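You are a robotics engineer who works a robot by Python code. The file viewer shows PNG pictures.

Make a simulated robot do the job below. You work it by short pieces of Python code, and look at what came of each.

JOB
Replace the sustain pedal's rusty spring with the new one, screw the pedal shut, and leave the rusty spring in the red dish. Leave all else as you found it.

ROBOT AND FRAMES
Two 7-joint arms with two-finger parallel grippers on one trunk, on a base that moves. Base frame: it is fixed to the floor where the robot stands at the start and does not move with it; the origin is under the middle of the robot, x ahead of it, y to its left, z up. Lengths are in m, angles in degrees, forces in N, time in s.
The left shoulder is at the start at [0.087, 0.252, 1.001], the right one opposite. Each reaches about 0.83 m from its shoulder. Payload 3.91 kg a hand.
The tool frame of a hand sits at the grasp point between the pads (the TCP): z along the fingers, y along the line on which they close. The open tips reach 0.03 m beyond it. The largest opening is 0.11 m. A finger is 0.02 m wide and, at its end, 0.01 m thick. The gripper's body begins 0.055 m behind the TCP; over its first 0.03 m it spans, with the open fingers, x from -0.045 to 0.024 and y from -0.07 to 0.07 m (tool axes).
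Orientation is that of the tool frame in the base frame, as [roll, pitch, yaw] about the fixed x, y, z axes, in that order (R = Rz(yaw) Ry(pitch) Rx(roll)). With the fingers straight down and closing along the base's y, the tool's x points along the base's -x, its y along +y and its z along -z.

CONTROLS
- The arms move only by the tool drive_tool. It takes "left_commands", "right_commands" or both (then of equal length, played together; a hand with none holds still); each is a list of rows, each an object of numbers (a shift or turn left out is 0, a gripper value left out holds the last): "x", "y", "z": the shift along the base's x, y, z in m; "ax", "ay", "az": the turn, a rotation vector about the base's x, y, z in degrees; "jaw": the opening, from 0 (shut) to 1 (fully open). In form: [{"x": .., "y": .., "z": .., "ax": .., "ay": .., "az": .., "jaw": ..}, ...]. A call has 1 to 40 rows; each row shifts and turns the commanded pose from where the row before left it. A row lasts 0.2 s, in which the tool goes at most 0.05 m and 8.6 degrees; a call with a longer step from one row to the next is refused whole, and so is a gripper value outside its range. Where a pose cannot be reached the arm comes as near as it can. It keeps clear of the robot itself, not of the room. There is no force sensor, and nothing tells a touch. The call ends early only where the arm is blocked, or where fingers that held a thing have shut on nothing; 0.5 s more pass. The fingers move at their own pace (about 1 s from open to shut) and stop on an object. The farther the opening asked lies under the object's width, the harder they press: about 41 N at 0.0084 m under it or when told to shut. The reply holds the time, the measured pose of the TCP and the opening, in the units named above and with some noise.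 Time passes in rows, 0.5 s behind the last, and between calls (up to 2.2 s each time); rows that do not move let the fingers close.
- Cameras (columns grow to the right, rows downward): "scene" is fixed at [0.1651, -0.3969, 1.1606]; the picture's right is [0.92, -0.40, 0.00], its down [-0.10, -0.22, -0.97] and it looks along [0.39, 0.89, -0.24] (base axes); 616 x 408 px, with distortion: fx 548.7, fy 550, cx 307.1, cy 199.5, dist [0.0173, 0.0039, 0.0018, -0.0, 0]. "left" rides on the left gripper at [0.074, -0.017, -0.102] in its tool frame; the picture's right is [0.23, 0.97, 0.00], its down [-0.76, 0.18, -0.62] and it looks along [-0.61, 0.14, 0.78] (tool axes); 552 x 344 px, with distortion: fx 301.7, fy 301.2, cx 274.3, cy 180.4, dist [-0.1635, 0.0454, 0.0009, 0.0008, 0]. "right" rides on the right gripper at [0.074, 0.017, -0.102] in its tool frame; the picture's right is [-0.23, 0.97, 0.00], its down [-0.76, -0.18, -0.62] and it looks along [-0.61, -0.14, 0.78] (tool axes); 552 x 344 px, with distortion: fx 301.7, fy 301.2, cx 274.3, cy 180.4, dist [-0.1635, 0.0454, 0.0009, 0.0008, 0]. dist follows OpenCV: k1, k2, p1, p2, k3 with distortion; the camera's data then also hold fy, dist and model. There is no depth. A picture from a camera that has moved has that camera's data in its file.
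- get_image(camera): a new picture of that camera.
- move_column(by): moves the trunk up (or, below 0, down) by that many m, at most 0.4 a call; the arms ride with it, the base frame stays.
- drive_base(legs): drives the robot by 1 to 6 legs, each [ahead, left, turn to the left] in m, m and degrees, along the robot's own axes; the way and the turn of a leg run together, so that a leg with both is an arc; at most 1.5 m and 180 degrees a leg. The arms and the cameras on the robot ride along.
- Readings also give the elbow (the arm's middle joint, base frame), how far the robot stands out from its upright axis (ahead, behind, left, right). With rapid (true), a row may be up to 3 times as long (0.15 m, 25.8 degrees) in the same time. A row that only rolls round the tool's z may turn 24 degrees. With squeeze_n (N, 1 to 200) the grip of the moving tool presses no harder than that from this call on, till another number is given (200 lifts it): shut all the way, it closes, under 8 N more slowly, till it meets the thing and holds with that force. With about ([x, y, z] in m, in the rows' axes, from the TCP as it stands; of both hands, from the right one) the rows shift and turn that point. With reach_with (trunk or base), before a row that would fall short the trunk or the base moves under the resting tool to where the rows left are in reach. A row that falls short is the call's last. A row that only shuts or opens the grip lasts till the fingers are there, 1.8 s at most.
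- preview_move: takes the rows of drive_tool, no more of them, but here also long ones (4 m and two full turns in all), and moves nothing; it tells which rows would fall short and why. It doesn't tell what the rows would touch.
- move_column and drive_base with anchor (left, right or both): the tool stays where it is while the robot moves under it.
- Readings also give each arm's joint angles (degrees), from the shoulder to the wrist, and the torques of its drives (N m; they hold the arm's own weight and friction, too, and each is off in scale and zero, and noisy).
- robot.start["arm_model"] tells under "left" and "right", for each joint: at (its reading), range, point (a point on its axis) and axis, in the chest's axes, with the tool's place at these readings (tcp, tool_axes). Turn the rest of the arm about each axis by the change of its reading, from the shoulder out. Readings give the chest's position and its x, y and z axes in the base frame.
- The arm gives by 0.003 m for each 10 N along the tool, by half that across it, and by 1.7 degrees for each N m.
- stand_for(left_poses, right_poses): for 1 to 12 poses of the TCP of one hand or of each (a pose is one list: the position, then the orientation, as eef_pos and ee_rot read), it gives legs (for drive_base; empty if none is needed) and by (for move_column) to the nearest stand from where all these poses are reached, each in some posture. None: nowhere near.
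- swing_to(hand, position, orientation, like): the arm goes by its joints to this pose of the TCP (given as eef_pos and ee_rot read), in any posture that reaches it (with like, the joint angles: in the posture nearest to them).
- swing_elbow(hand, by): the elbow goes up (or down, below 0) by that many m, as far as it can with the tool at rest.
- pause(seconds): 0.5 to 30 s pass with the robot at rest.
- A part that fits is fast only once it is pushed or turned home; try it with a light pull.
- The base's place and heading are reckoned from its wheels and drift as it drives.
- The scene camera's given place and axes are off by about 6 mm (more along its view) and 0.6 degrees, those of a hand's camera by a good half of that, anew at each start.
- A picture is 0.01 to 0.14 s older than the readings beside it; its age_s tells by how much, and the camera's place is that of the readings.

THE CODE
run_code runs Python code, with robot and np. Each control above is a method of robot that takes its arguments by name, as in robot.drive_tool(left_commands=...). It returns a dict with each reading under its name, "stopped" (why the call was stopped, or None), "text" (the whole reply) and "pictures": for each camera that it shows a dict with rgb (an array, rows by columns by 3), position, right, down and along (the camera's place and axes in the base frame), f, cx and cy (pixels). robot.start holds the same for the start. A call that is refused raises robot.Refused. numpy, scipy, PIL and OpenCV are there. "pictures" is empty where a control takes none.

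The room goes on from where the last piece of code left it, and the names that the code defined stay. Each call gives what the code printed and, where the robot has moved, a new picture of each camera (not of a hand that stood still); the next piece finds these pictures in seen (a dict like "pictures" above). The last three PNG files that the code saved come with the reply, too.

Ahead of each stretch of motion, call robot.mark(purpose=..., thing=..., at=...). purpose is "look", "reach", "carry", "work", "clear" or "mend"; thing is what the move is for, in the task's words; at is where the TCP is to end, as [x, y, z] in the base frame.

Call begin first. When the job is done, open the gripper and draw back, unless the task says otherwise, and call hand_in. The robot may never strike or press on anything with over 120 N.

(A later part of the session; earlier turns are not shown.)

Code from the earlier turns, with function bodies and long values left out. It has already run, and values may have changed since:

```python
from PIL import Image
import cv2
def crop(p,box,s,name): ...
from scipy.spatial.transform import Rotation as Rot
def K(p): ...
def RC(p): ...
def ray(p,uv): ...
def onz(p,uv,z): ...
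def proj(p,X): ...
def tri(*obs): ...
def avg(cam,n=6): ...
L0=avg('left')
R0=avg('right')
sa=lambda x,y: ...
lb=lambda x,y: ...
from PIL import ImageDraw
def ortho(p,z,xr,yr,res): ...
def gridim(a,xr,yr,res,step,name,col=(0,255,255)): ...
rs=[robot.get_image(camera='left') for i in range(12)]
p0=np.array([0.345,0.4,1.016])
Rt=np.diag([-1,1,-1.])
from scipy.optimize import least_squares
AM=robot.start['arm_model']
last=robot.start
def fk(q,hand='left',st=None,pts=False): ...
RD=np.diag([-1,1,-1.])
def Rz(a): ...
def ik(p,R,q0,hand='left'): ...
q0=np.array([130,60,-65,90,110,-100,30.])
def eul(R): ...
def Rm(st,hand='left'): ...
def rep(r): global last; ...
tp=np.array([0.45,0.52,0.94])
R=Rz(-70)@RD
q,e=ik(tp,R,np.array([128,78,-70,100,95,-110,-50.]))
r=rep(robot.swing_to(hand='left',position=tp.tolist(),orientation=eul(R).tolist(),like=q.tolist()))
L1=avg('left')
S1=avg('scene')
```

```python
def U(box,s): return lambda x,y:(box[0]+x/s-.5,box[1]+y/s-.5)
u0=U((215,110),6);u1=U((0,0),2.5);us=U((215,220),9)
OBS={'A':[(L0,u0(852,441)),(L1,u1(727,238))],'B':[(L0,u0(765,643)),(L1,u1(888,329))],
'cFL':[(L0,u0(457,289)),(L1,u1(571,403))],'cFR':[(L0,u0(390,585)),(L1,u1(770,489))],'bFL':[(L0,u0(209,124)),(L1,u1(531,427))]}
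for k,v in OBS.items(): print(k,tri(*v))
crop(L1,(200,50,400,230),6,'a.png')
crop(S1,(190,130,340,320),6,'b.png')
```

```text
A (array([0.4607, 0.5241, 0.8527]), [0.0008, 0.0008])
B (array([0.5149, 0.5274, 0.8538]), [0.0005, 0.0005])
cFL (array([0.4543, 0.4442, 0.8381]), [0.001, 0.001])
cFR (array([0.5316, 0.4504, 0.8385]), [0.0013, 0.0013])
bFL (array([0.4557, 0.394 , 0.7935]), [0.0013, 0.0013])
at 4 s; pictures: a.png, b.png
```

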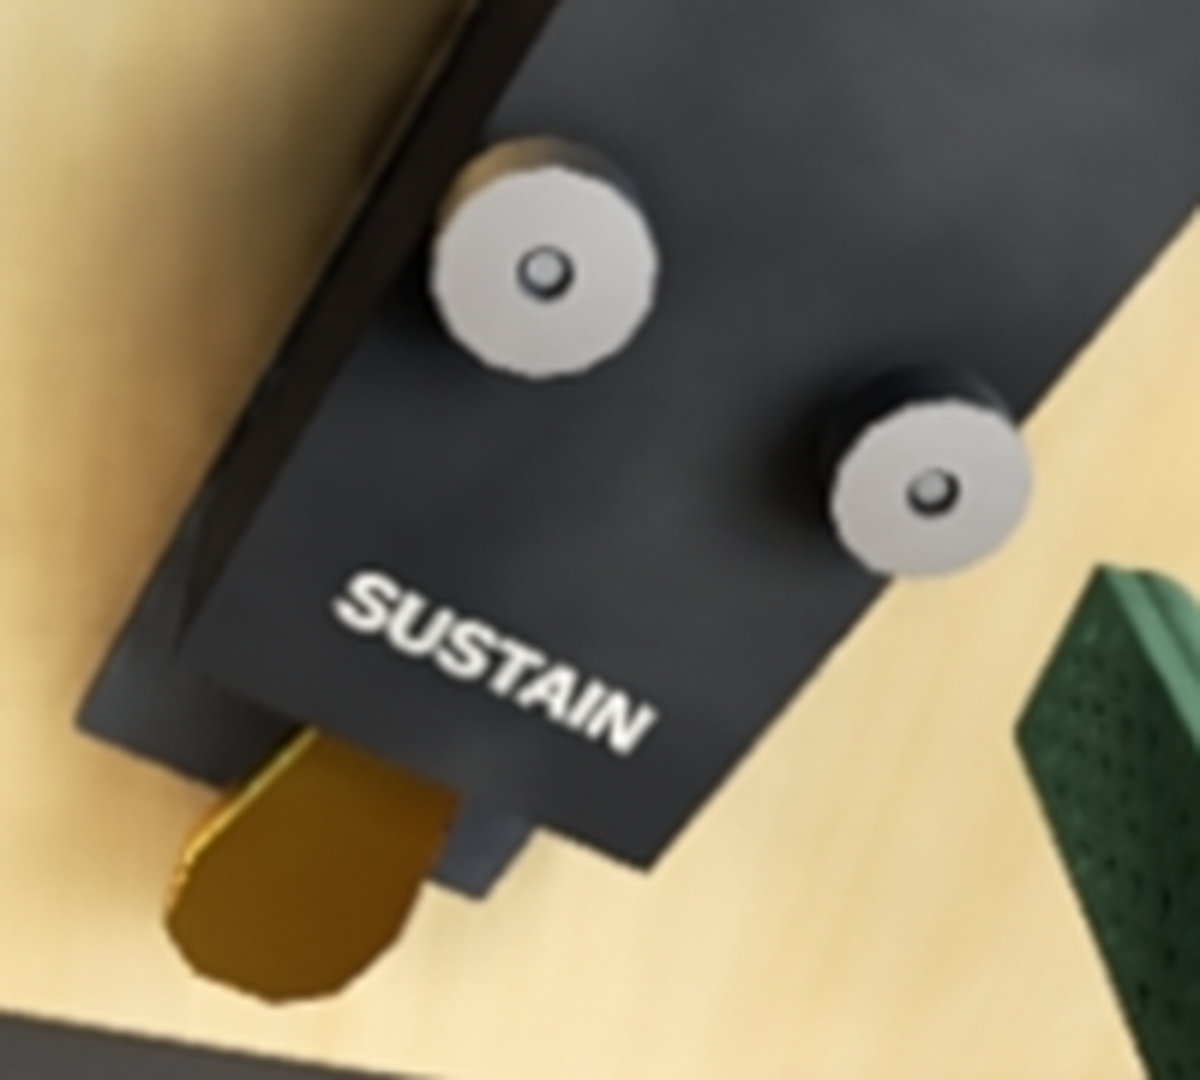

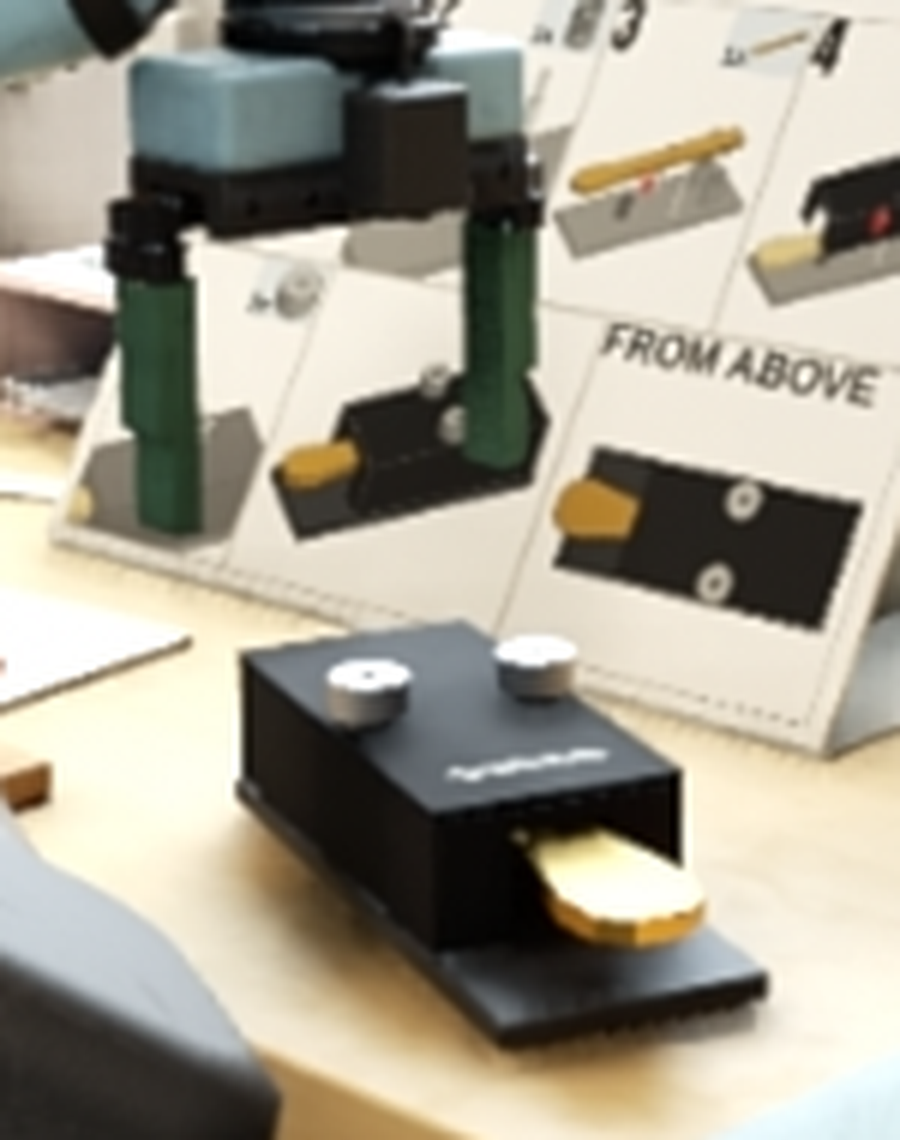

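```python
CP=np.array([0.45,0.52,0.94]);CR=Rz(-70)@RD;CJ=0.11;CPSI=-70.
def ease(n):
    t=np.arange(1,n+1)/n
    return t if n<3 else 0.5*t+0.5*(t*t*(3-2*t))
def mkrows(wps):
    # wps: dicts p, psi (deg about z), tilt (rotvec deg in base), w (opening m), v (m/row), a (deg/row)
    p,R,j,psi,tl=CP.copy(),CR.copy(),CJ,CPSI,CT.copy();rows=[];states=[]
    for w in wps:
        p1=np.array(w.get('p',p),float)+np.array(w.get('d',(0,0,0)));psi1=w.get('psi',psi);j1=w.get('w',j);tl1=np.array(w.get('tilt',tl),float)
        n=int(max(1,w.get('n',1),np.ceil(1.25*np.linalg.norm(p1-p)/w.get('v',0.04)),np.ceil(1.25*(abs(psi1-psi)+np.linalg.norm(tl1-tl))/w.get('a',8.4))))
        pp,RR=p.copy(),R.copy()
        for s in ease(n):
            pn=p+(p1-p)*s;ps=psi+(psi1-psi)*s;tn=tl+(tl1-tl)*s;Rn=Rot.from_rotvec(tn,degrees=True).as_matrix()@Rz(ps)@RD
            rv=Rot.from_matrix(Rn@RR.T).as_rotvec(degrees=True);d=pn-pp
            row=dict(x=d[0],y=d[1],z=d[2],ax=rv[0],ay=rv[1],az=rv[2]);jn=j+(j1-j)*s
            if 'w' in w: row['jaw']=float(np.clip((j1 if w.get('now',True) else jn)/0.11,0,1))
            rows.append({k:float(v) for k,v in row.items()});states.append((pn,Rn,j1,ps,tn));pp,RR=pn,Rn
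        p,R,j,psi,tl=p1,RR,j1,psi1,tl1
    return rows,states
CT=np.zeros(3)
def go(*wps,**kw):
    global CP,CR,CJ,CPSI,CT
    rows,states=mkrows(wps);assert len(rows)<=40,len(rows)
    r=robot.drive_tool(left_commands=rows,**kw)
    CP,CR,CJ,CPSI,CT=states[-1]
    rep(r);print('   rows',len(rows),'err mm',((np.array(r['left_eef_pos'])-CP)*1000).round(1),'deg',Rot.from_matrix(Rm(r)@CR.T).as_rotvec(degrees=True).round(2))
    if r['stopped'] or 'short' in r['text']: print(r['text'])
    return r
def snap(cam='left',n=5):
    p=avg(cam,n);p['st']=last;p['cmd']=(CP.copy(),CR.copy());return p
r=go(dict(p=(0.4607,0.524,0.907),psi=-172,w=0.044))
L2=snap();S2=snap('scene')
crop(L2,(0,0,552,344),2.5,'a.png');crop(S2,(190,130,340,320),6,'b.png')
```

```text
t 7.2 stop None pos [0.4603 0.5237 0.9069] rot [  -0.2   -0.1 -172.2] w 0.0436 q [118.4, 80.3, -65.2, 96.5, 90.7, -107.7, -156.2] tau [9.16, 2.8, 6.87, 0.99, 0.01, -0.02, -0.13]
   rows 16 err mm [-0.4 -0.3 -0.1] deg [ 0.18  0.13 -0.2 ]
at 7 s; pictures: scene, left, a.png, b.png
```

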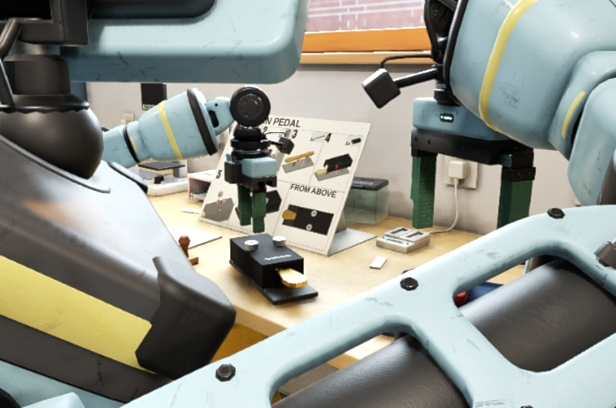

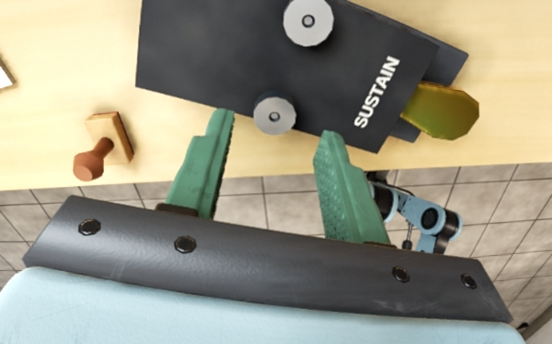

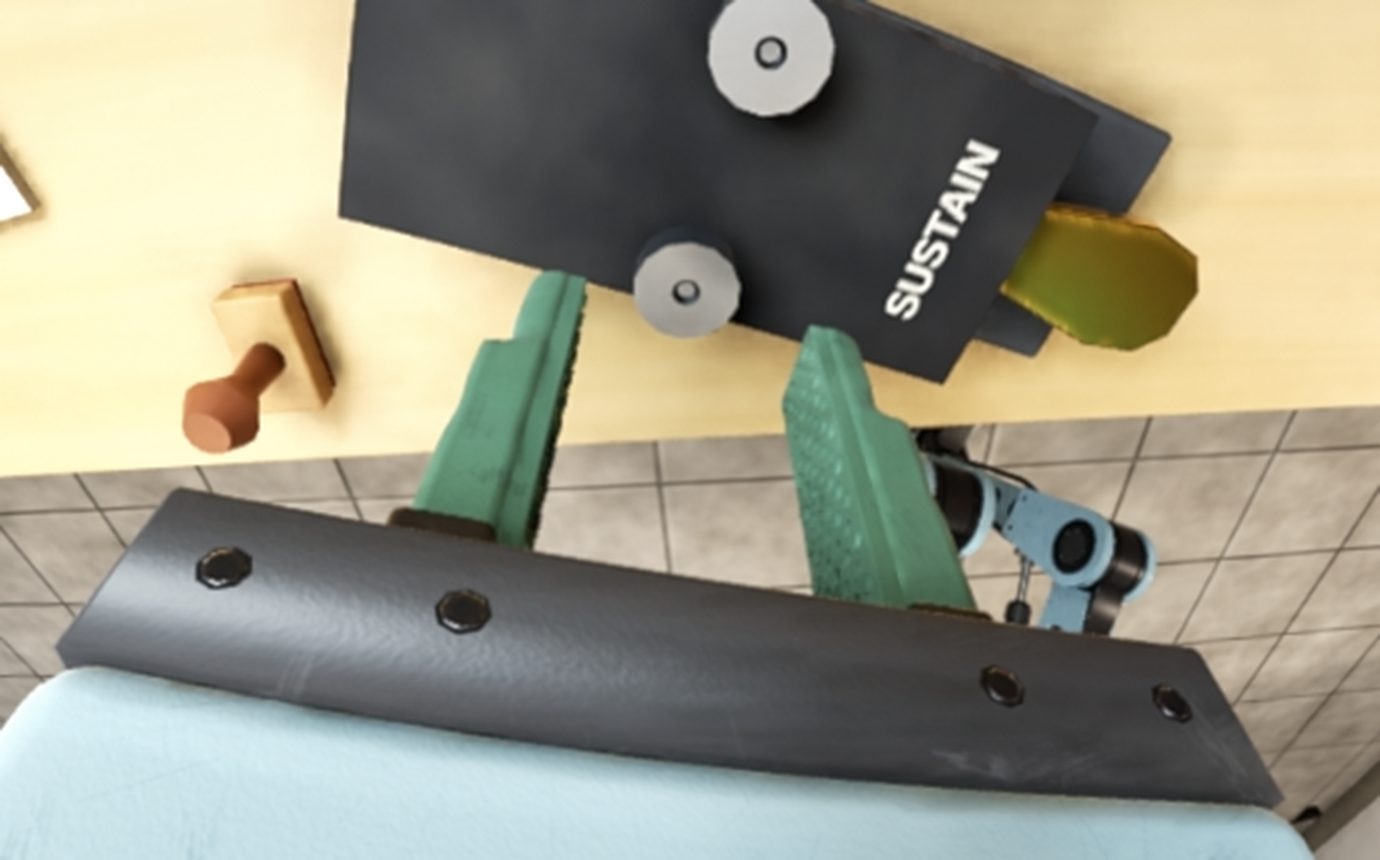

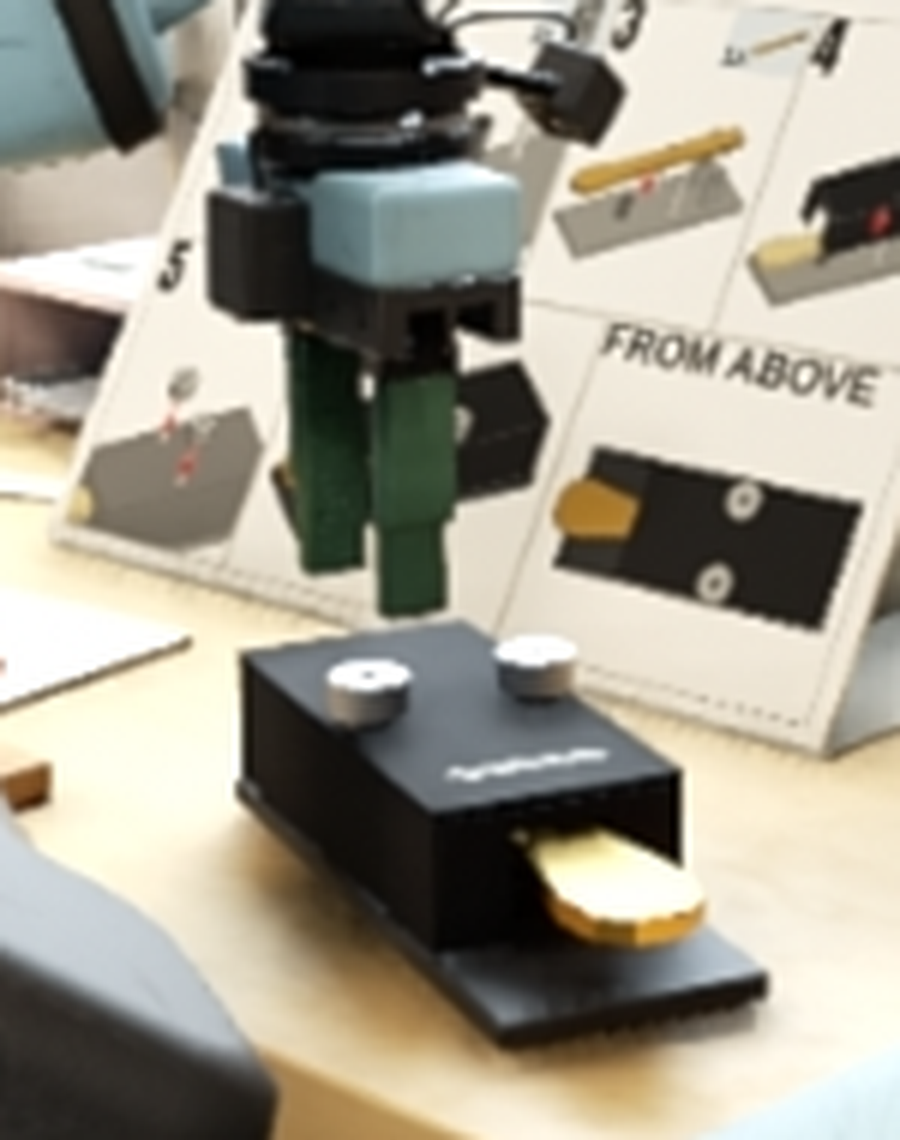

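```python
def tiles(items,h=16,s=12,name='a.png',cols=3,gamma=1.0):
    # items: (pic,(u,v)) ; draws a cross at (u,v)
    W=2*h*s;n=len(items);rows=(n+cols-1)//cols
    out=Image.new('RGB',(cols*(W+4),rows*(W+4)),'white')
    for i,(p,uv) in enumerate(items):
        M=np.array([[1/s,0,uv[0]-h+0.5/s],[0,1/s,uv[1]-h+0.5/s]])
        a=cv2.warpAffine(p['rgb'],M,(W,W),flags=cv2.INTER_CUBIC|cv2.WARP_INVERSE_MAP)
        a=(255*(a/255.)**gamma).astype(np.uint8)
        im=Image.fromarray(a);d=ImageDraw.Draw(im);c=W/2
        for dx,dy in [(1,0),(-1,0),(0,1),(0,-1)]: d.line([(c+4*dx,c+4*dy),(c+16*dx,c+16*dy)],fill=(255,0,0))
        d.text((3,3),f'{i}: {uv[0]:.1f},{uv[1]:.1f}',fill=(255,0,255))
        out.paste(im,((i%cols)*(W+4),(i//cols)*(W+4)))
    out.save(name)
def disc(p,uv,r,sign=-1):
    # fit ellipse to the edge around uv at radius ~r
    g=cv2.GaussianBlur(p['rgb'].astype(np.float32),(0,0),0.6)
    from scipy.ndimage import map_coordinates as mc
    pts=[]
    for a in np.linspace(0,2*np.pi,72,endpoint=False):
        rr=np.arange(0.7*r,1.3*r,0.1);xs=uv[0]+rr*np.cos(a);ys=uv[1]+rr*np.sin(a)
        v=np.stack([mc(g[...,c],[ys,xs],order=3) for c in range(3)],1);dv=np.linalg.norm(np.gradient(v,axis=0),axis=1)
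        k=dv.argmax();pts.append((xs[k],ys[k]))
    return cv2.fitEllipse(np.array(pts,np.float32))
u6=U((200,50),6)
OBS={'A':[(L0,u0(852,441)),(L1,u6(545,272)),(L2,u1(686,291))],'B':[(L0,u0(765,643)),(L1,u6(932,490)),(L2,u1(770.5,53))],
'cFL':[(L0,u0(457,289)),(L2,u1(944,384))],'cFR':[(L0,u0(390,585)),(L1,u6(648,873)),(L2,u1(1100,118))],'bFL':[(L0,u0(209,124)),(L1,u6(74,723)),(L2,u1(1034,357))],
'bFR':[(L1,u6(482,900)),(L2,u1(1172,138))]}
for k,v in OBS.items(): print(k,tri(*v))
tiles([o for v in OBS.values() for o in v],h=10,s=14,cols=5)
crop(L1,(130,85,190,145),14,'b1.png');crop(L1,(355,135,415,195),14,'b2.png');crop(L2,(190,95,250,155),14,'b3.png');crop(L2,(300,120,360,180),14,'b4.png')
def cat(ns,name,cols=2):
    ims=[Image.open(n) for n in ns];w=max(i.width for i in ims);h=max(i.height for i in ims)
    o=Image.new('RGB',(w*cols,h*((len(ims)+cols-1)//cols)))
    for i,m in enumerate(ims): o.paste(m,((i%cols)*w,(i//cols)*h))
    import os
    for n in ns: os.remove(n)
    o.save(name)
cat(['b1.png','b2.png'],'b.png');cat(['b3.png','b4.png'],'c.png')
for p in [L0,L1,L2]:
    R=Rm(p['st']);print(R.T@(p['position']-p['st']['left_eef_pos']),(R.T@RC(p)).ravel())
    w=p['st']['left_gripper_width']/2
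    print(proj(p,[np.array(p['st']['left_eef_pos'])+R@np.array([x,y,0.03]) for y in(-w,w) for x in (0.01,-0.01)]).round(1).tolist())
```

```text
A (array([0.4594, 0.5242, 0.8547]), [0.0011, 0.0015, 0.0011])
B (array([0.5133, 0.5275, 0.8555]), [0.0009, 0.0012, 0.001])
cFL (array([0.4516, 0.445 , 0.8395]), [0.001, 0.001])
cFR (array([0.5293, 0.4509, 0.8406]), [0.0012, 0.0022, 0.0013])
bFL (array([0.4538, 0.3951, 0.796 ]), [0.0011, 0.0023, 0.0016])
bFR (array([0.532 , 0.4072, 0.8056]), [0.0001, 0.0001])
[ 0.0731 -0.0172 -0.1028] [ 0.2282 -0.7615 -0.6067  0.9736  0.1796  0.1409  0.0015 -0.6228  0.7823]
[[165.8, 92.6], [164.7, 128.9], [382.8, 138.6], [367.4, 168.8]]
[ 0.0735 -0.0146 -0.1033] [ 0.227  -0.7604 -0.6083  0.9738  0.1785  0.1403  0.0019 -0.6244  0.7811]
[[161.1, 91.4], [160.4, 127.6], [378.2, 136.9], [363.1, 167.2]]
[ 0.0735 -0.0184 -0.104 ] [ 0.2261 -0.7626 -0.6059  0.9741  0.176   0.1418 -0.0015 -0.6224  0.7828]
[[237.2, 106.4], [231.1, 141.2], [323.7, 124.6], [311.9, 156.8]]
at 7 s; pictures: a.png, b.png, c.png
```

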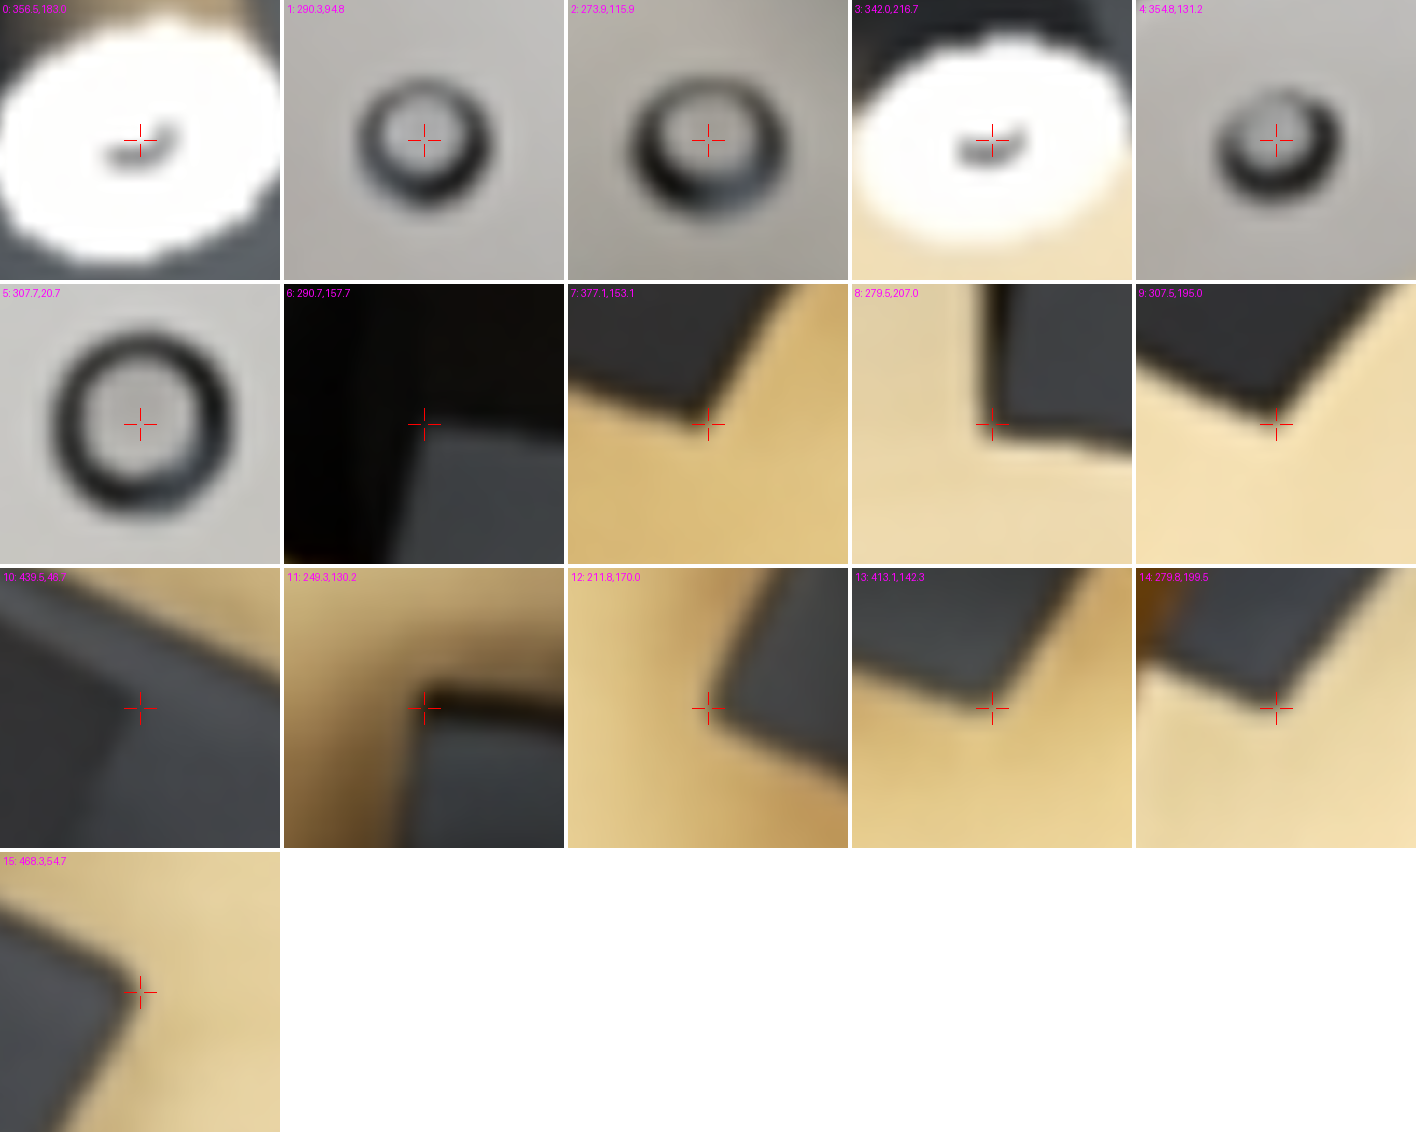

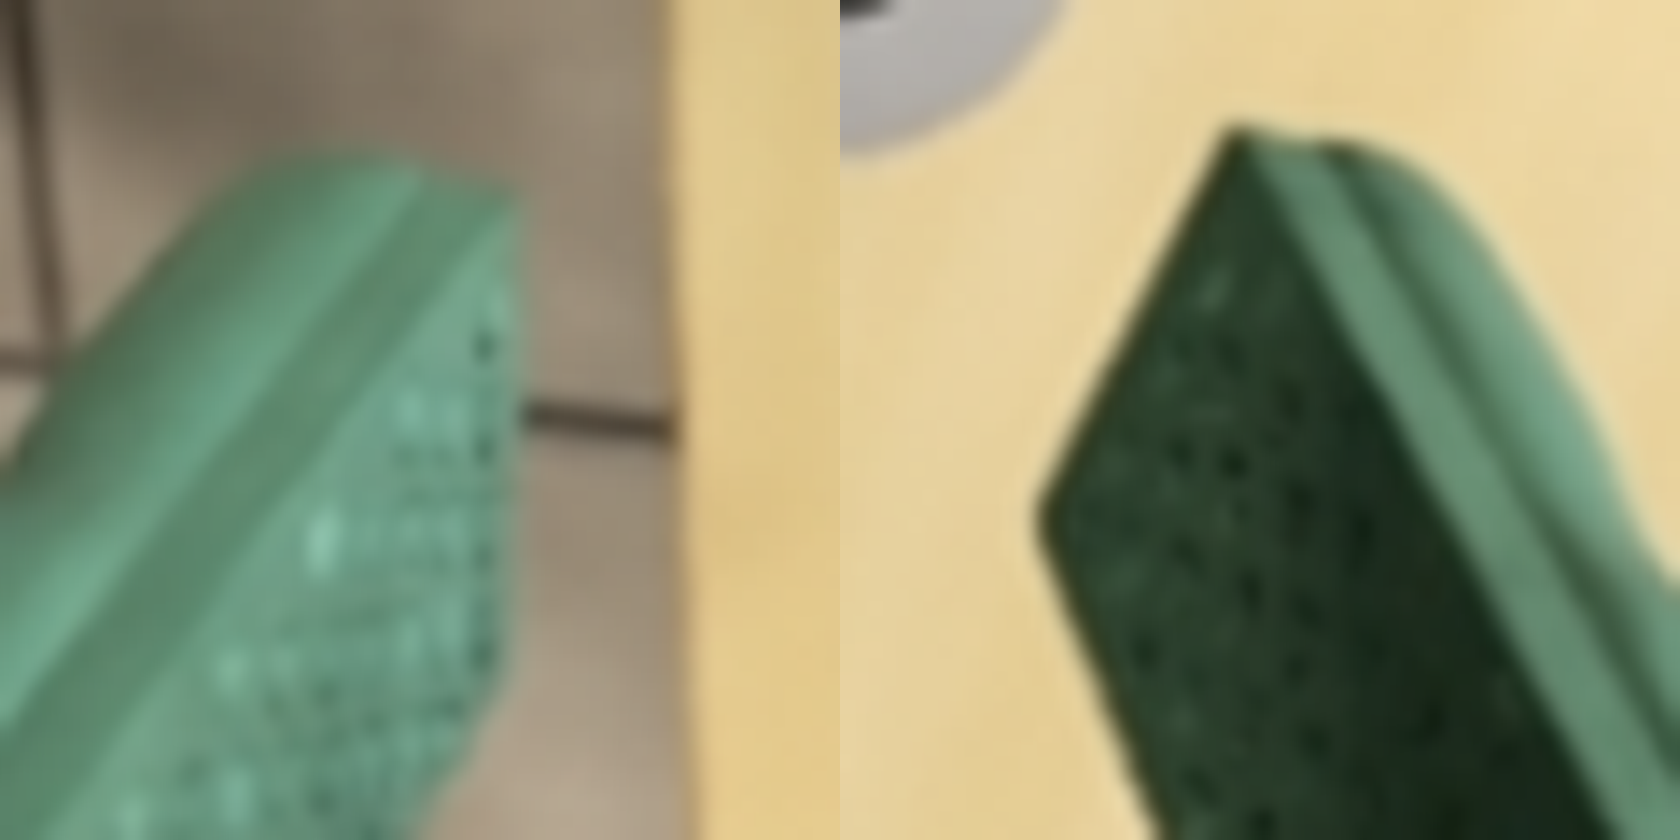

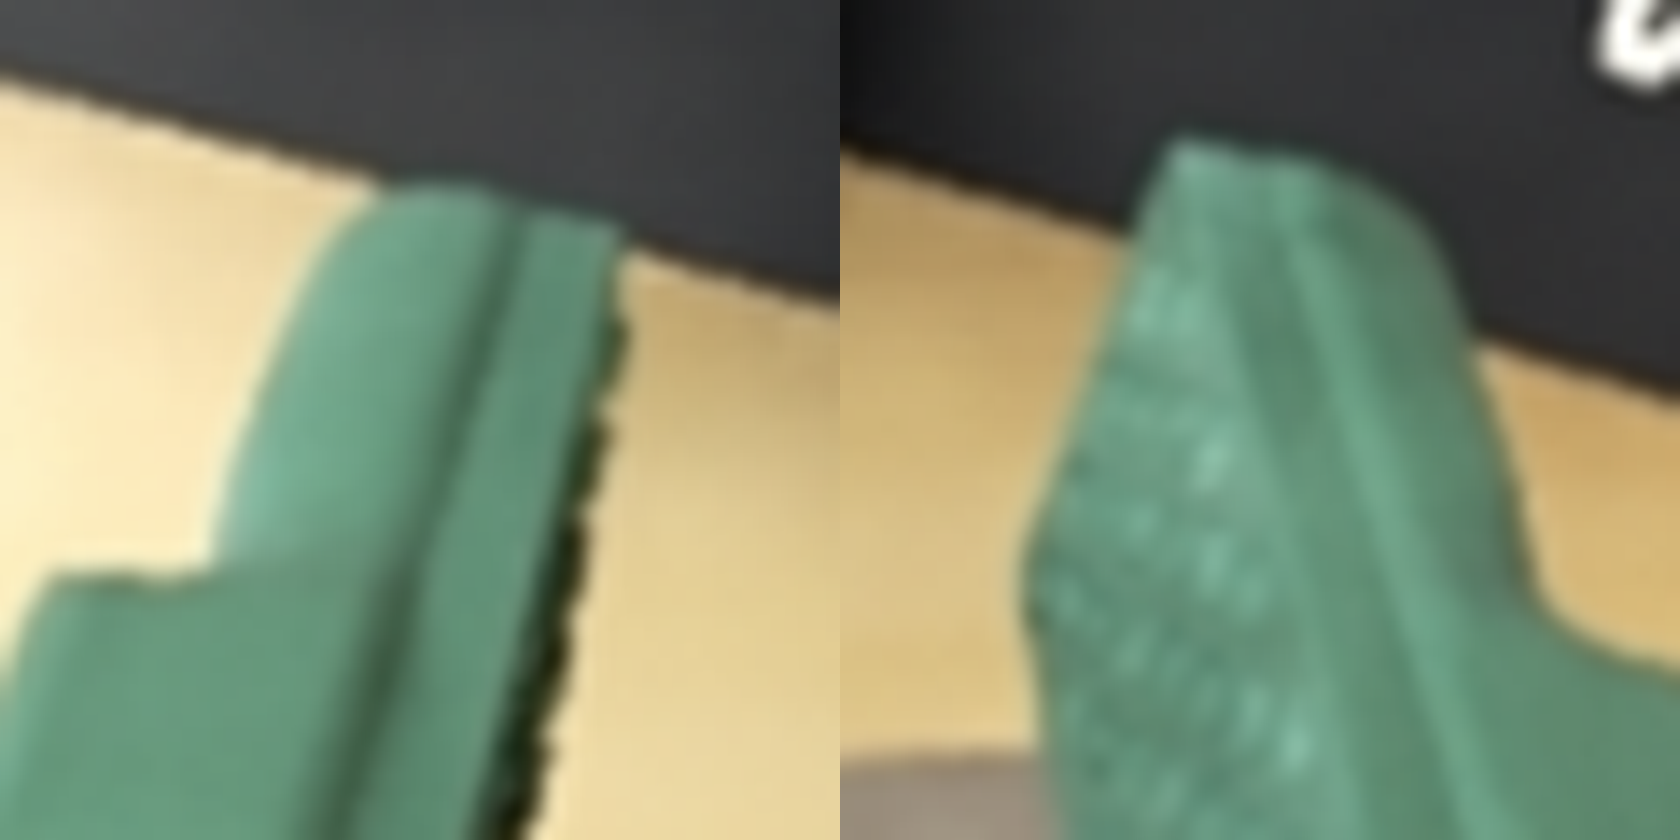

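```python
print(r['pictures'].keys())
for p in [r['pictures'].get('left'),L2,seen['left']]+[robot.get_image(camera='left')['pictures']['left'] for i in range(4)]:
    if p is not None: print(p['position'],p['along'],p['right'])
for st in [robot.start,L1['st'],L2['st']]:
    a,b=fk(st['left_joint angles'],st=st);print(a,st['left_eef_pos'],Rot.from_matrix(b@Rm(st).T).as_rotvec(degrees=True),st['chest position'],st['robot x, y, heading'],st['right_eef_pos'],st['right_ee_rot'],st['left_ee_rot'])
```

```text
dict_keys([])
[0.5308 0.5516 1.0108] [-0.5828 -0.2202 -0.7822] [ 0.3562 -0.9344 -0.0023]
[0.5308 0.5516 1.0108] [-0.5828 -0.2202 -0.7822] [ 0.3562 -0.9344 -0.0023]
[0.5308 0.5516 1.0108] [-0.5828 -0.2202 -0.7822] [ 0.3562 -0.9344 -0.0023]
[0.5308 0.5516 1.0108] [-0.5828 -0.2202 -0.7822] [ 0.3562 -0.9344 -0.0023]
[0.5308 0.5516 1.0108] [-0.5828 -0.2202 -0.7822] [ 0.3562 -0.9344 -0.0023]
[0.5308 0.5516 1.0108] [-0.5828 -0.2202 -0.7822] [ 0.3562 -0.9344 -0.0023]
[0.3443 0.4013 1.0168] [0.3447, 0.4005, 1.0161] [ 0.0103 -0.0044 -0.0523] [0.0706, 0.0009, 1.0131] [-0.0011, -0.0014, -0.0] [0.4984, -0.0003, 1.0312] [-179.9, 0.1, -180.0] [-180.0, 0.0, -179.9]
[0.4493 0.52   0.9402] [0.4487, 0.5198, 0.9393] [-0.0345 -0.0178 -0.0635] [0.0707, 0.0009, 1.0127] [-0.0011, -0.0014, -0.0] [0.4983, -0.0003, 1.0313] [-179.9, 0.1, -180.0] [-180.0, -0.1, 110.1]
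[0.46   0.5246 0.907 ] [0.4603, 0.5237, 0.9069] [-0.0912 -0.1003 -0.0228] [0.0706, 0.0009, 1.0132] [-0.0011, -0.0014, -0.0] [0.4984, -0.0003, 1.0311] [-179.9, 0.1, -180.0] [-179.8, 0.1, 7.8]
at 7 s; pictures: none, as the robot has not moved
```

```python
p=robot.get_image(camera='right')['pictures']['right'];print(p['position'],p['along'],p['right'],R0['position'],R0['along'],R0['right'])
MT=np.array([0.074,-0.017,-0.102]);MR=Rot.from_matrix(np.mean([Rm(p['st']).T@RC(p) for p in [L0,L1,L2]],0)).as_matrix()
OBS['A'][2]=(L2,(274.0,116.0));OBS['B'][1]=(L1,(354.9,131.6));OBS['A'][1]=(L1,(290.3,95.0));OBS['B'][2]=(L2,(307.8,20.6))
OBS['cFL'][1]=(L2,(376.8,153.8));OBS['cFR']=[(L0,(279.6,207.8)),(L1,(307.5,195.6)),(L2,(439.5,46.2))];OBS['bFL']=[(L0,(249.0,130.6)),(L1,(211.3,170.8)),(L2,(413.1,143.0))]
OBS['bFR']=[(L1,(279.6,200.5)),(L2,(468.3,54.5))]
FING=[(0.1101,-1,1,U((130,85),14)(520,198)),(0.1101,-1,-1,U((130,85),14)(512,680)),(0.1101,1,1,U((355,135),14)(1232-840,120)),(0.1101,1,-1,U((355,135),14)(1032-840,520)),
(0.0436,-1,1,U((190,95),14)(622,228)),(0.0436,1,1,U((300,120),14)(1175-840,138)),(0.0436,1,-1,U((300,120),14)(1020-840,575))]
def toolpose(p,src):
    if src=='tcp': return np.array(p['st']['left_eef_pos']),Rm(p['st'])
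    R=Rot.from_matrix(RC(p)).as_matrix()@MR.T;return p['position']-R@MT,R
def mkcam(p,t,R):
    q=dict(p);q['position']=t;q['right'],q['down'],q['along']=R.T;return q
def bundle(src,fing=True,sp=0.0004,sr=0.08,verbose=True):
    views=[];[views.append(p) for v in OBS.values() for p,_ in v if not any(p is w for w in views)]
    keys=list(OBS);X0=np.concatenate([tri(*OBS[k])[0] for k in keys]);nv=len(views)
    def cams(x):
        mt=MT+x[:3];mr=Rot.from_rotvec(x[3:6]).as_matrix()@MR;out={}
        for i,p in enumerate(views):
            t,R=toolpose(p,src);e=x[8+6*i:14+6*i];t=t+e[:3];R=Rot.from_rotvec(e[3:]).as_matrix()@R;out[id(p)]=mkcam(p,t+R@mt,R@mr)
        return mt,mr,out
    def f(x):
        mt,mr,C=cams(x);X=x[8+6*nv:].reshape(-1,3);res=[]
        for k,Xk in zip(keys,X):
            for p,uv in OBS[k]: res+=list((proj(C[id(p)],Xk)[0]-uv)/0.4)
        c=mkcam(L0,mt,mr)
        for w,sy,sx,uv in FING: res+=list((proj(c,[sx*(0.01+x[6]),sy*(w/2+x[7]),0.03])[0]-uv)/(0.5 if fing else 500))
        res+=list(x[:3]/0.003)+list(x[3:6]/np.radians(.4))+[x[6]/0.001,x[7]/0.0005]
        e=x[8:8+6*nv].reshape(-1,6);res+=list((e[:,:3]/sp).ravel())+list((e[:,3:]/np.radians(sr)).ravel())
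        return np.array(res)
    s=least_squares(f,np.r_[np.zeros(8+6*nv),X0],x_scale=0.001,loss='soft_l1',f_scale=2);x=s.x
    mt,mr,C=cams(x);X=dict(zip(keys,x[8+6*nv:].reshape(-1,3)))
    if verbose:
        print(src,fing,'cost',round(s.cost,1),'mount',(x[:3]*1000).round(1),np.degrees(x[3:6]).round(2),(x[6:8]*1000).round(2))
        e=x[8:8+6*nv].reshape(-1,6);print(np.c_[e[:,:3]*1000,np.degrees(e[:,3:])].round(2));print({k:v.round(4).tolist() for k,v in X.items()})
    return mt,mr,C,X
for src in ['tcp','cam']:
    for fg in [False,True]: bundle(src,fg)
```

```text
[0.4241 0.0179 1.1326] [ 0.6074 -0.1425 -0.7816] [ 0.2272  0.9738 -0.0009] [0.4241 0.018  1.1326] [ 0.6075 -0.1424 -0.7816] [ 0.2271  0.9739 -0.0009]
tcp False cost 2.8 mount [-0.1 -0.6  0. ] [0.06 0.34 0.  ] [-0.  0.]
[[-0.01 -0.   -0.01 -0.   -0.   -0.01]
 [ 0.01 -0.01  0.02  0.01  0.01 -0.01]
 [ 0.    0.01 -0.   -0.01 -0.    0.02]]
{'A': [0.4583, 0.5239, 0.8498], 'B': [0.5133, 0.5272, 0.8501], 'cFL': [0.4512, 0.4444, 0.8353], 'cFR': [0.5295, 0.45, 0.8362], 'bFL': [0.4526, 0.3935, 0.7912], 'bFR': [0.5338, 0.4001, 0.7931]}
tcp True cost 7.3 mount [ 1.4 -0.8 -2.1] [0.06 0.31 0.21] [-0.27  0.75]
[[-0.15 -0.02 -0.06 -0.01  0.02 -0.  ]
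 [ 0.31 -0.06  0.12  0.   -0.01  0.01]
 [-0.15  0.08 -0.05  0.    0.01  0.01]]
{'A': [0.4585, 0.5242, 0.8499], 'B': [0.5141, 0.5273, 0.8501], 'cFL': [0.4511, 0.4439, 0.8355], 'cFR': [0.5303, 0.4492, 0.8362], 'bFL': [0.4523, 0.3926, 0.7912], 'bFR': [0.5344, 0.3987, 0.7926]}
cam False cost 5.7 mount [ 4.4 -1.4  0. ] [ 0.02 -0.01  0.09] [0. 0.]
[[ 0.12  0.09  0.19  0.01 -0.04 -0.01]
 [-0.25  0.01 -0.07  0.02  0.03 -0.01]
 [ 0.11 -0.09 -0.11 -0.01 -0.01  0.01]]
{'A': [0.4595, 0.5254, 0.848], 'B': [0.5157, 0.5287, 0.848], 'cFL': [0.452, 0.4442, 0.8337], 'cFR': [0.5322, 0.4499, 0.8345], 'bFL': [0.4535, 0.3926, 0.7897], 'bFR': [0.5362, 0.3992, 0.7915]}
cam True cost 11.1 mount [ 2.6 -1.3 -2.9] [-0.07  0.08  0.13] [-0.17  1.1 ]
[[ 0.1   0.33  0.21  0.05 -0.04  0.02]
 [-0.55  0.05 -0.1   0.01  0.05 -0.02]
 [ 0.4  -0.4  -0.1  -0.01 -0.02  0.02]]
{'A': [0.4593, 0.525, 0.8532], 'B': [0.5148, 0.5282, 0.8534], 'cFL': [0.4518, 0.4446, 0.8388], 'cFR': [0.531, 0.4502, 0.8398], 'bFL': [0.4532, 0.3935, 0.7951], 'bFR': [0.535, 0.4002, 0.7973]}
at 7 s; pictures: none, as the robot has not moved
```

```python
mt,mr,C,X=bundle('tcp',True,verbose=False)
def cam(p):
    t,R=toolpose(p,'tcp');return mkcam(p,t+R@mt,R@mr)
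r=go(dict(p=(0.4587,0.5243,0.8695),psi=-180,v=0.012))
L3=snap();S3=snap('scene')
print(proj(cam(L3),[X['A'],X['B'],X['cFL']]))
crop(L3,(170,0,400,200),5,'a.png');crop(S3,(215,200,335,315),8,'b.png')
```

```text
t 8.3 stop None pos [0.4591 0.5237 0.8693] rot [ -0.2  -0.1 179.8] w 0.0436 q [113.8, 82.1, -66.8, 98.4, 89.9, -101.7, -164.3] tau [9.11, 3.23, 7.27, 0.17, -0.03, -0.03, -0.15]
   rows 4 err mm [ 0.4 -0.6 -0.2] deg [ 0.2  0.1 -0.2]
[[274.3017 148.8872]
 [298.2279  29.2875]
 [405.0797 172.9079]]
at 8 s; pictures: scene, left, a.png, b.png
```

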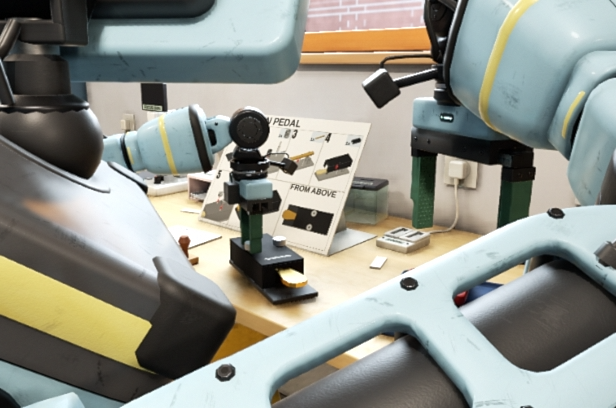

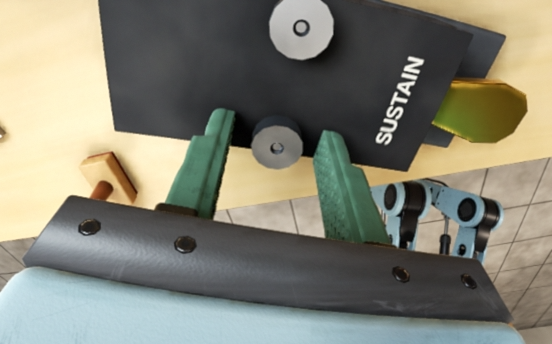

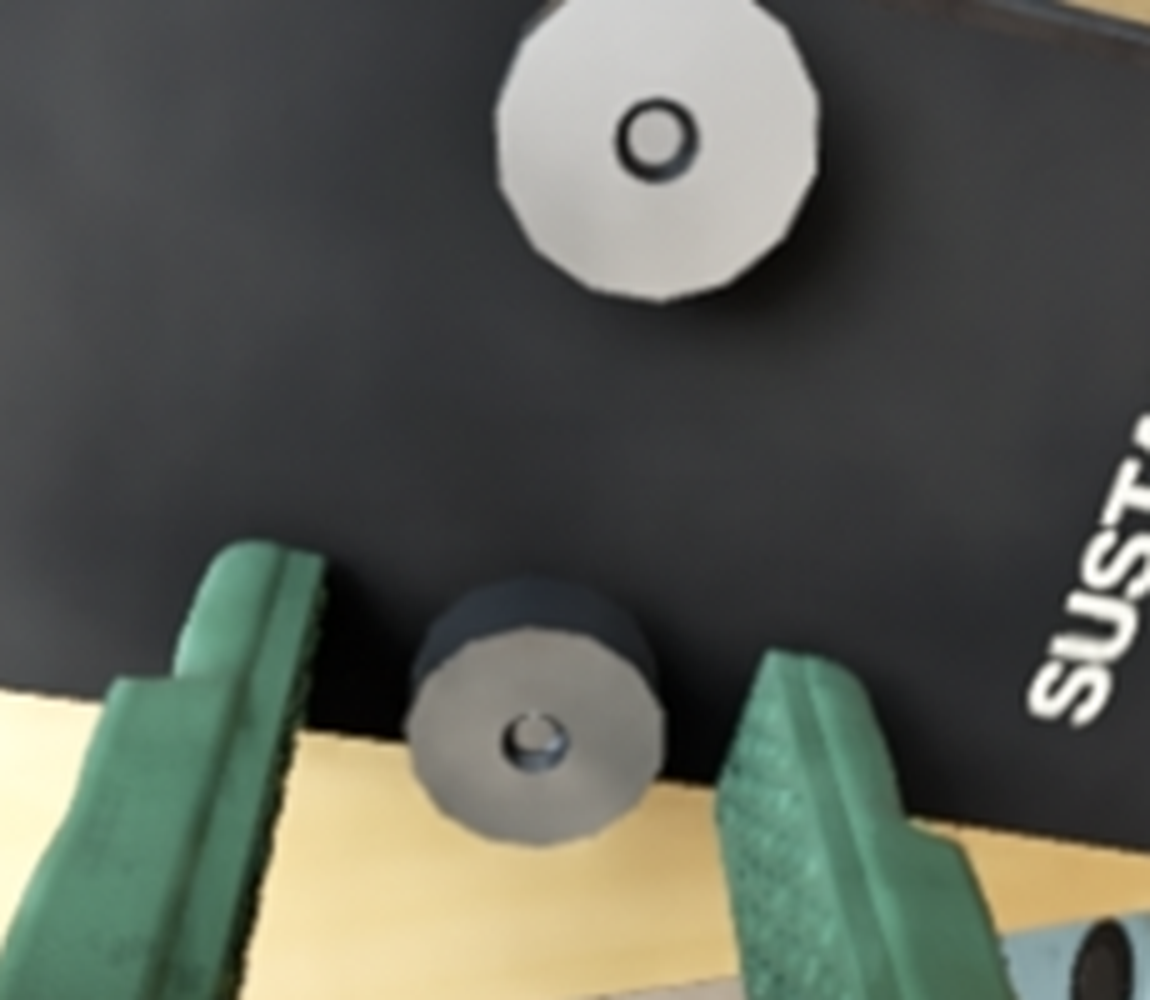

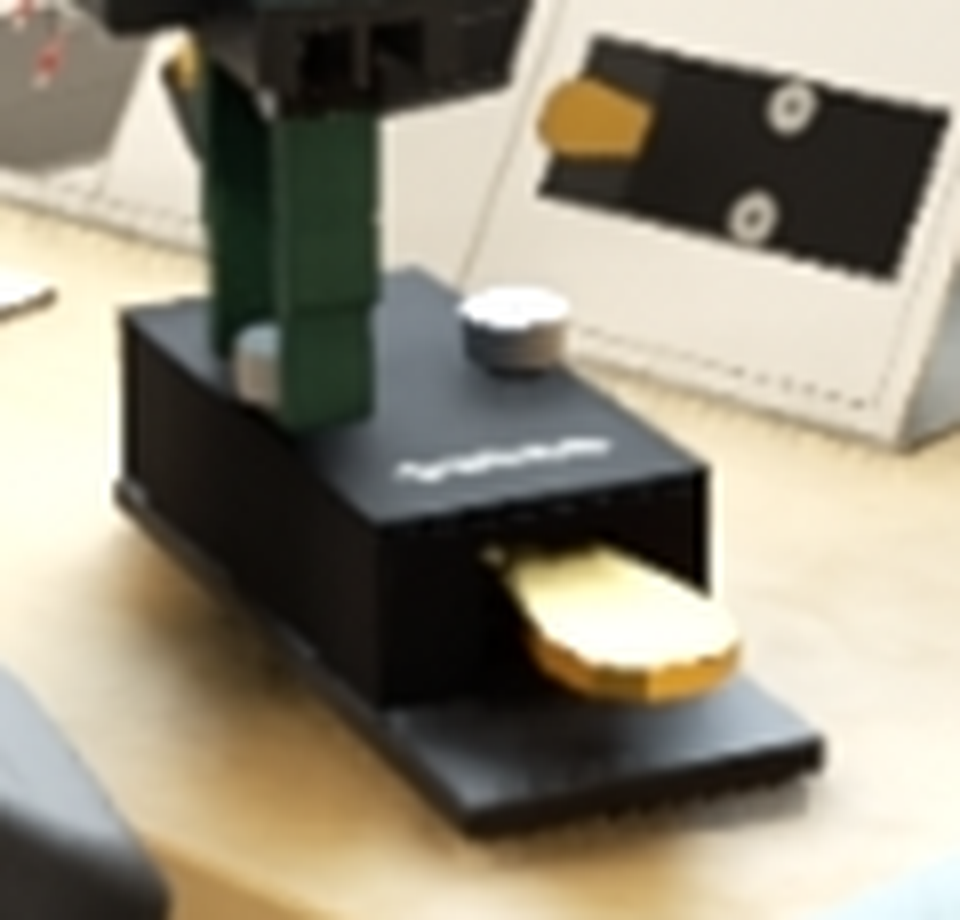

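```python
u=U((170,0),5)
OBS['A'].append((L3,u(536,741)));OBS['B'].append((L3,u(657,140)))
OBS['cFL'].append((L3,(407.3,172.0)));OBS['bFL'].append((L3,(446.6,147.0)));OBS['bFR'].append((L3,(505,34.7)))
OBS['cBL']=[(L2,u1(339,217)),(L3,(114,130))]
tiles([OBS[k][-1] for k in ['A','B','cFL','bFL','bFR','cBL']]+[OBS['cBL'][0]],h=10,s=14,cols=4)
for p in [L0,L1,L2,L3]:
    a,Ra=toolpose(p,'tcp');b,Rb=toolpose(p,'cam');print(((b-a)*1000).round(1),Rot.from_matrix(Rb@Ra.T).as_rotvec(degrees=True).round(2))
print(seen['left']['position'],L3['position'],np.abs(seen['left']['rgb'].astype(float)-L3['rgb']).mean())
for src in ['tcp','cam']: bundle(src,True)
```

```text
[ 0.8 -0.2  0.8] [-0.06  0.01  0.07]
[2.4 0.1 1.4] [-0.11  0.01 -0.01]
[-0.6  1.3  1.9] [-0.09 -0.1  -0.06]
[1.  2.5 1.4] [-0.02 -0.05  0.05]
[0.5342 0.5427 0.9727] [0.5342 0.5427 0.9727] 6.365229328165374
tcp True cost 14.7 mount [ 0.8 -0.6 -1.8] [0.08 0.45 0.26] [-0.32  0.59]
[[-0.08 -0.15 -0.01 -0.03  0.   -0.02]
 [ 0.31 -0.2   0.09  0.   -0.01  0.01]
 [ 0.22 -0.12 -0.08  0.03 -0.02  0.04]
 [-0.49  0.54 -0.01 -0.04  0.02 -0.04]]
{'A': [0.4586, 0.5238, 0.8493], 'B': [0.5142, 0.5269, 0.8494], 'cFL': [0.4512, 0.4435, 0.835], 'cFR': [0.5304, 0.4487, 0.8353], 'bFL': [0.4525, 0.3922, 0.79], 'bFR': [0.535, 0.3973, 0.7897], 'cBL': [0.4417, 0.6105, 0.834]}
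cam True cost 23.5 mount [ 1.9 -0.9 -3.1] [0.02 0.34 0.22] [-0.2   1.05]
[[ 0.17  0.2   0.35  0.04 -0.06  0.  ]
 [-0.36  0.34 -0.22  0.03  0.04  0.01]
 [ 1.43 -0.02 -0.3   0.05 -0.04  0.07]
 [-0.72 -0.61  0.17 -0.07  0.01 -0.08]]
{'A': [0.4598, 0.5251, 0.8516], 'B': [0.5157, 0.5283, 0.8516], 'cFL': [0.4522, 0.4442, 0.8371], 'cFR': [0.532, 0.4496, 0.8375], 'bFL': [0.4538, 0.3928, 0.7923], 'bFR': [0.5367, 0.398, 0.792], 'cBL': [0.4432, 0.6119, 0.8369]}
at 8 s; pictures: a.png
```

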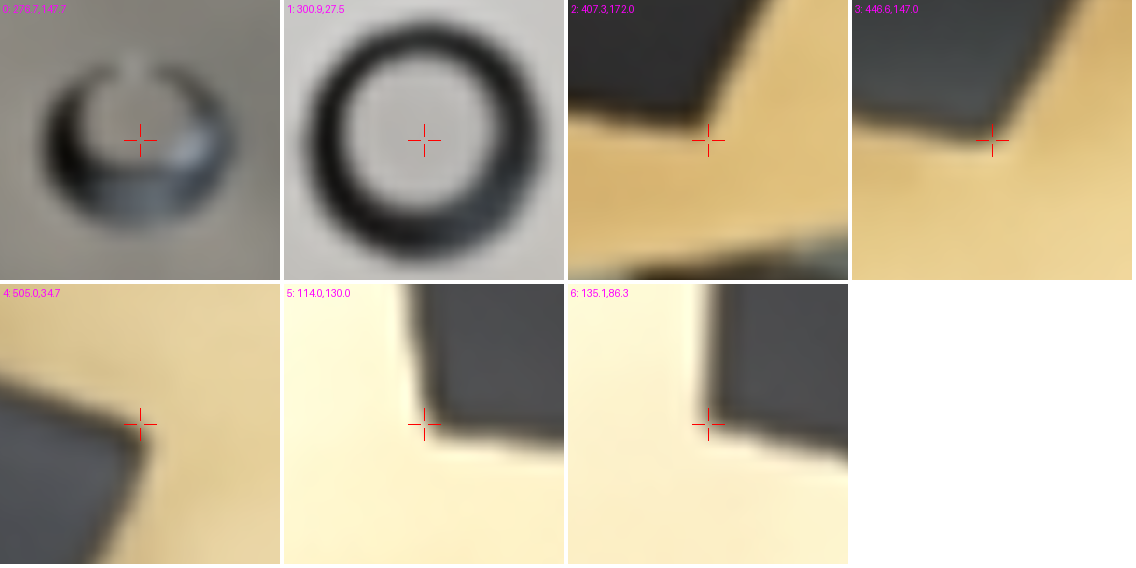

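```python
OBS['A'][-1]=(L3,(276.6,148.0));OBS['cFL'][-1]=(L3,(407.1,171.7));OBS['bFL'][-1]=(L3,(446.5,147.7));OBS['bFR'][-1]=(L3,(506,35.0));OBS['cBL']=[(L2,(134.8,86.7)),(L3,(114.1,130.9))]
mt,mr,C,X=bundle('tcp',True,sp=0.0006)
def intool(uv,z):
    return onz(mkcam(L0,mt,mr),uv,z)
print(intool((276.6,148.0),0.8693-X['A'][2]))
robot.mark(purpose='work',thing='thumb nut of the sustain pedal',at=CP.tolist())
r=go(dict(w=0.0),dict(psi=-135,a=15),squeeze_n=30)
L4=snap();S4=snap('scene')
def mark_pts(p,pts,name,s=2.5,box=None,c=None):
    c=c or cam(p);box=box or (0,0,p['rgb'].shape[1],p['rgb'].shape[0]);im=Image.fromarray(p['rgb']).crop(box);im=im.resize((int(im.width*s),int(im.height*s)),Image.LANCZOS);d=ImageDraw.Draw(im)
    for u_,v_ in proj(c,pts):
        x=(u_+.5-box[0])*s;y=(v_+.5-box[1])*s;d.line([(x-6,y),(x+6,y)],fill='red');d.line([(x,y-6),(x,y+6)],fill='red')
    im.save(name)
mark_pts(L4,list(X.values()),'a.png');crop(S4,(215,200,335,315),8,'b.png')
```

```text
tcp True cost 11.0 mount [ 1.1 -0.7 -2. ] [0.06 0.38 0.25] [-0.29  0.69]
[[-0.11 -0.2  -0.01 -0.02 -0.   -0.02]
 [ 0.48 -0.23  0.16  0.01 -0.    0.01]
 [ 0.17 -0.11 -0.04  0.02 -0.02  0.04]
 [-0.56  0.59 -0.1  -0.02  0.02 -0.04]]
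{'A': [0.4587, 0.5239, 0.8497], 'B': [0.5143, 0.527, 0.8498], 'cFL': [0.4513, 0.4436, 0.8351], 'cFR': [0.5305, 0.4488, 0.8357], 'bFL': [0.4524, 0.3924, 0.7907], 'bFR': [0.5351, 0.3975, 0.7907], 'cBL': [0.4413, 0.6107, 0.8342]}
[0.     0.0006 0.0196]
t 10.6 stop None pos [0.4584 0.5237 0.8697] rot [  -0.2    0.  -134.9] w 0.024 q [111.7, 81.9, -64.3, 98.4, 89.7, -102.1, -118.9] tau [8.76, 5.04, 7.23, 0.95, -0.05, -0.14, -0.08]
   rows 5 err mm [-0.3 -0.6  0.2] deg [0.14 0.14 0.1 ]
at 11 s; pictures: scene, left, a.png, b.png
```

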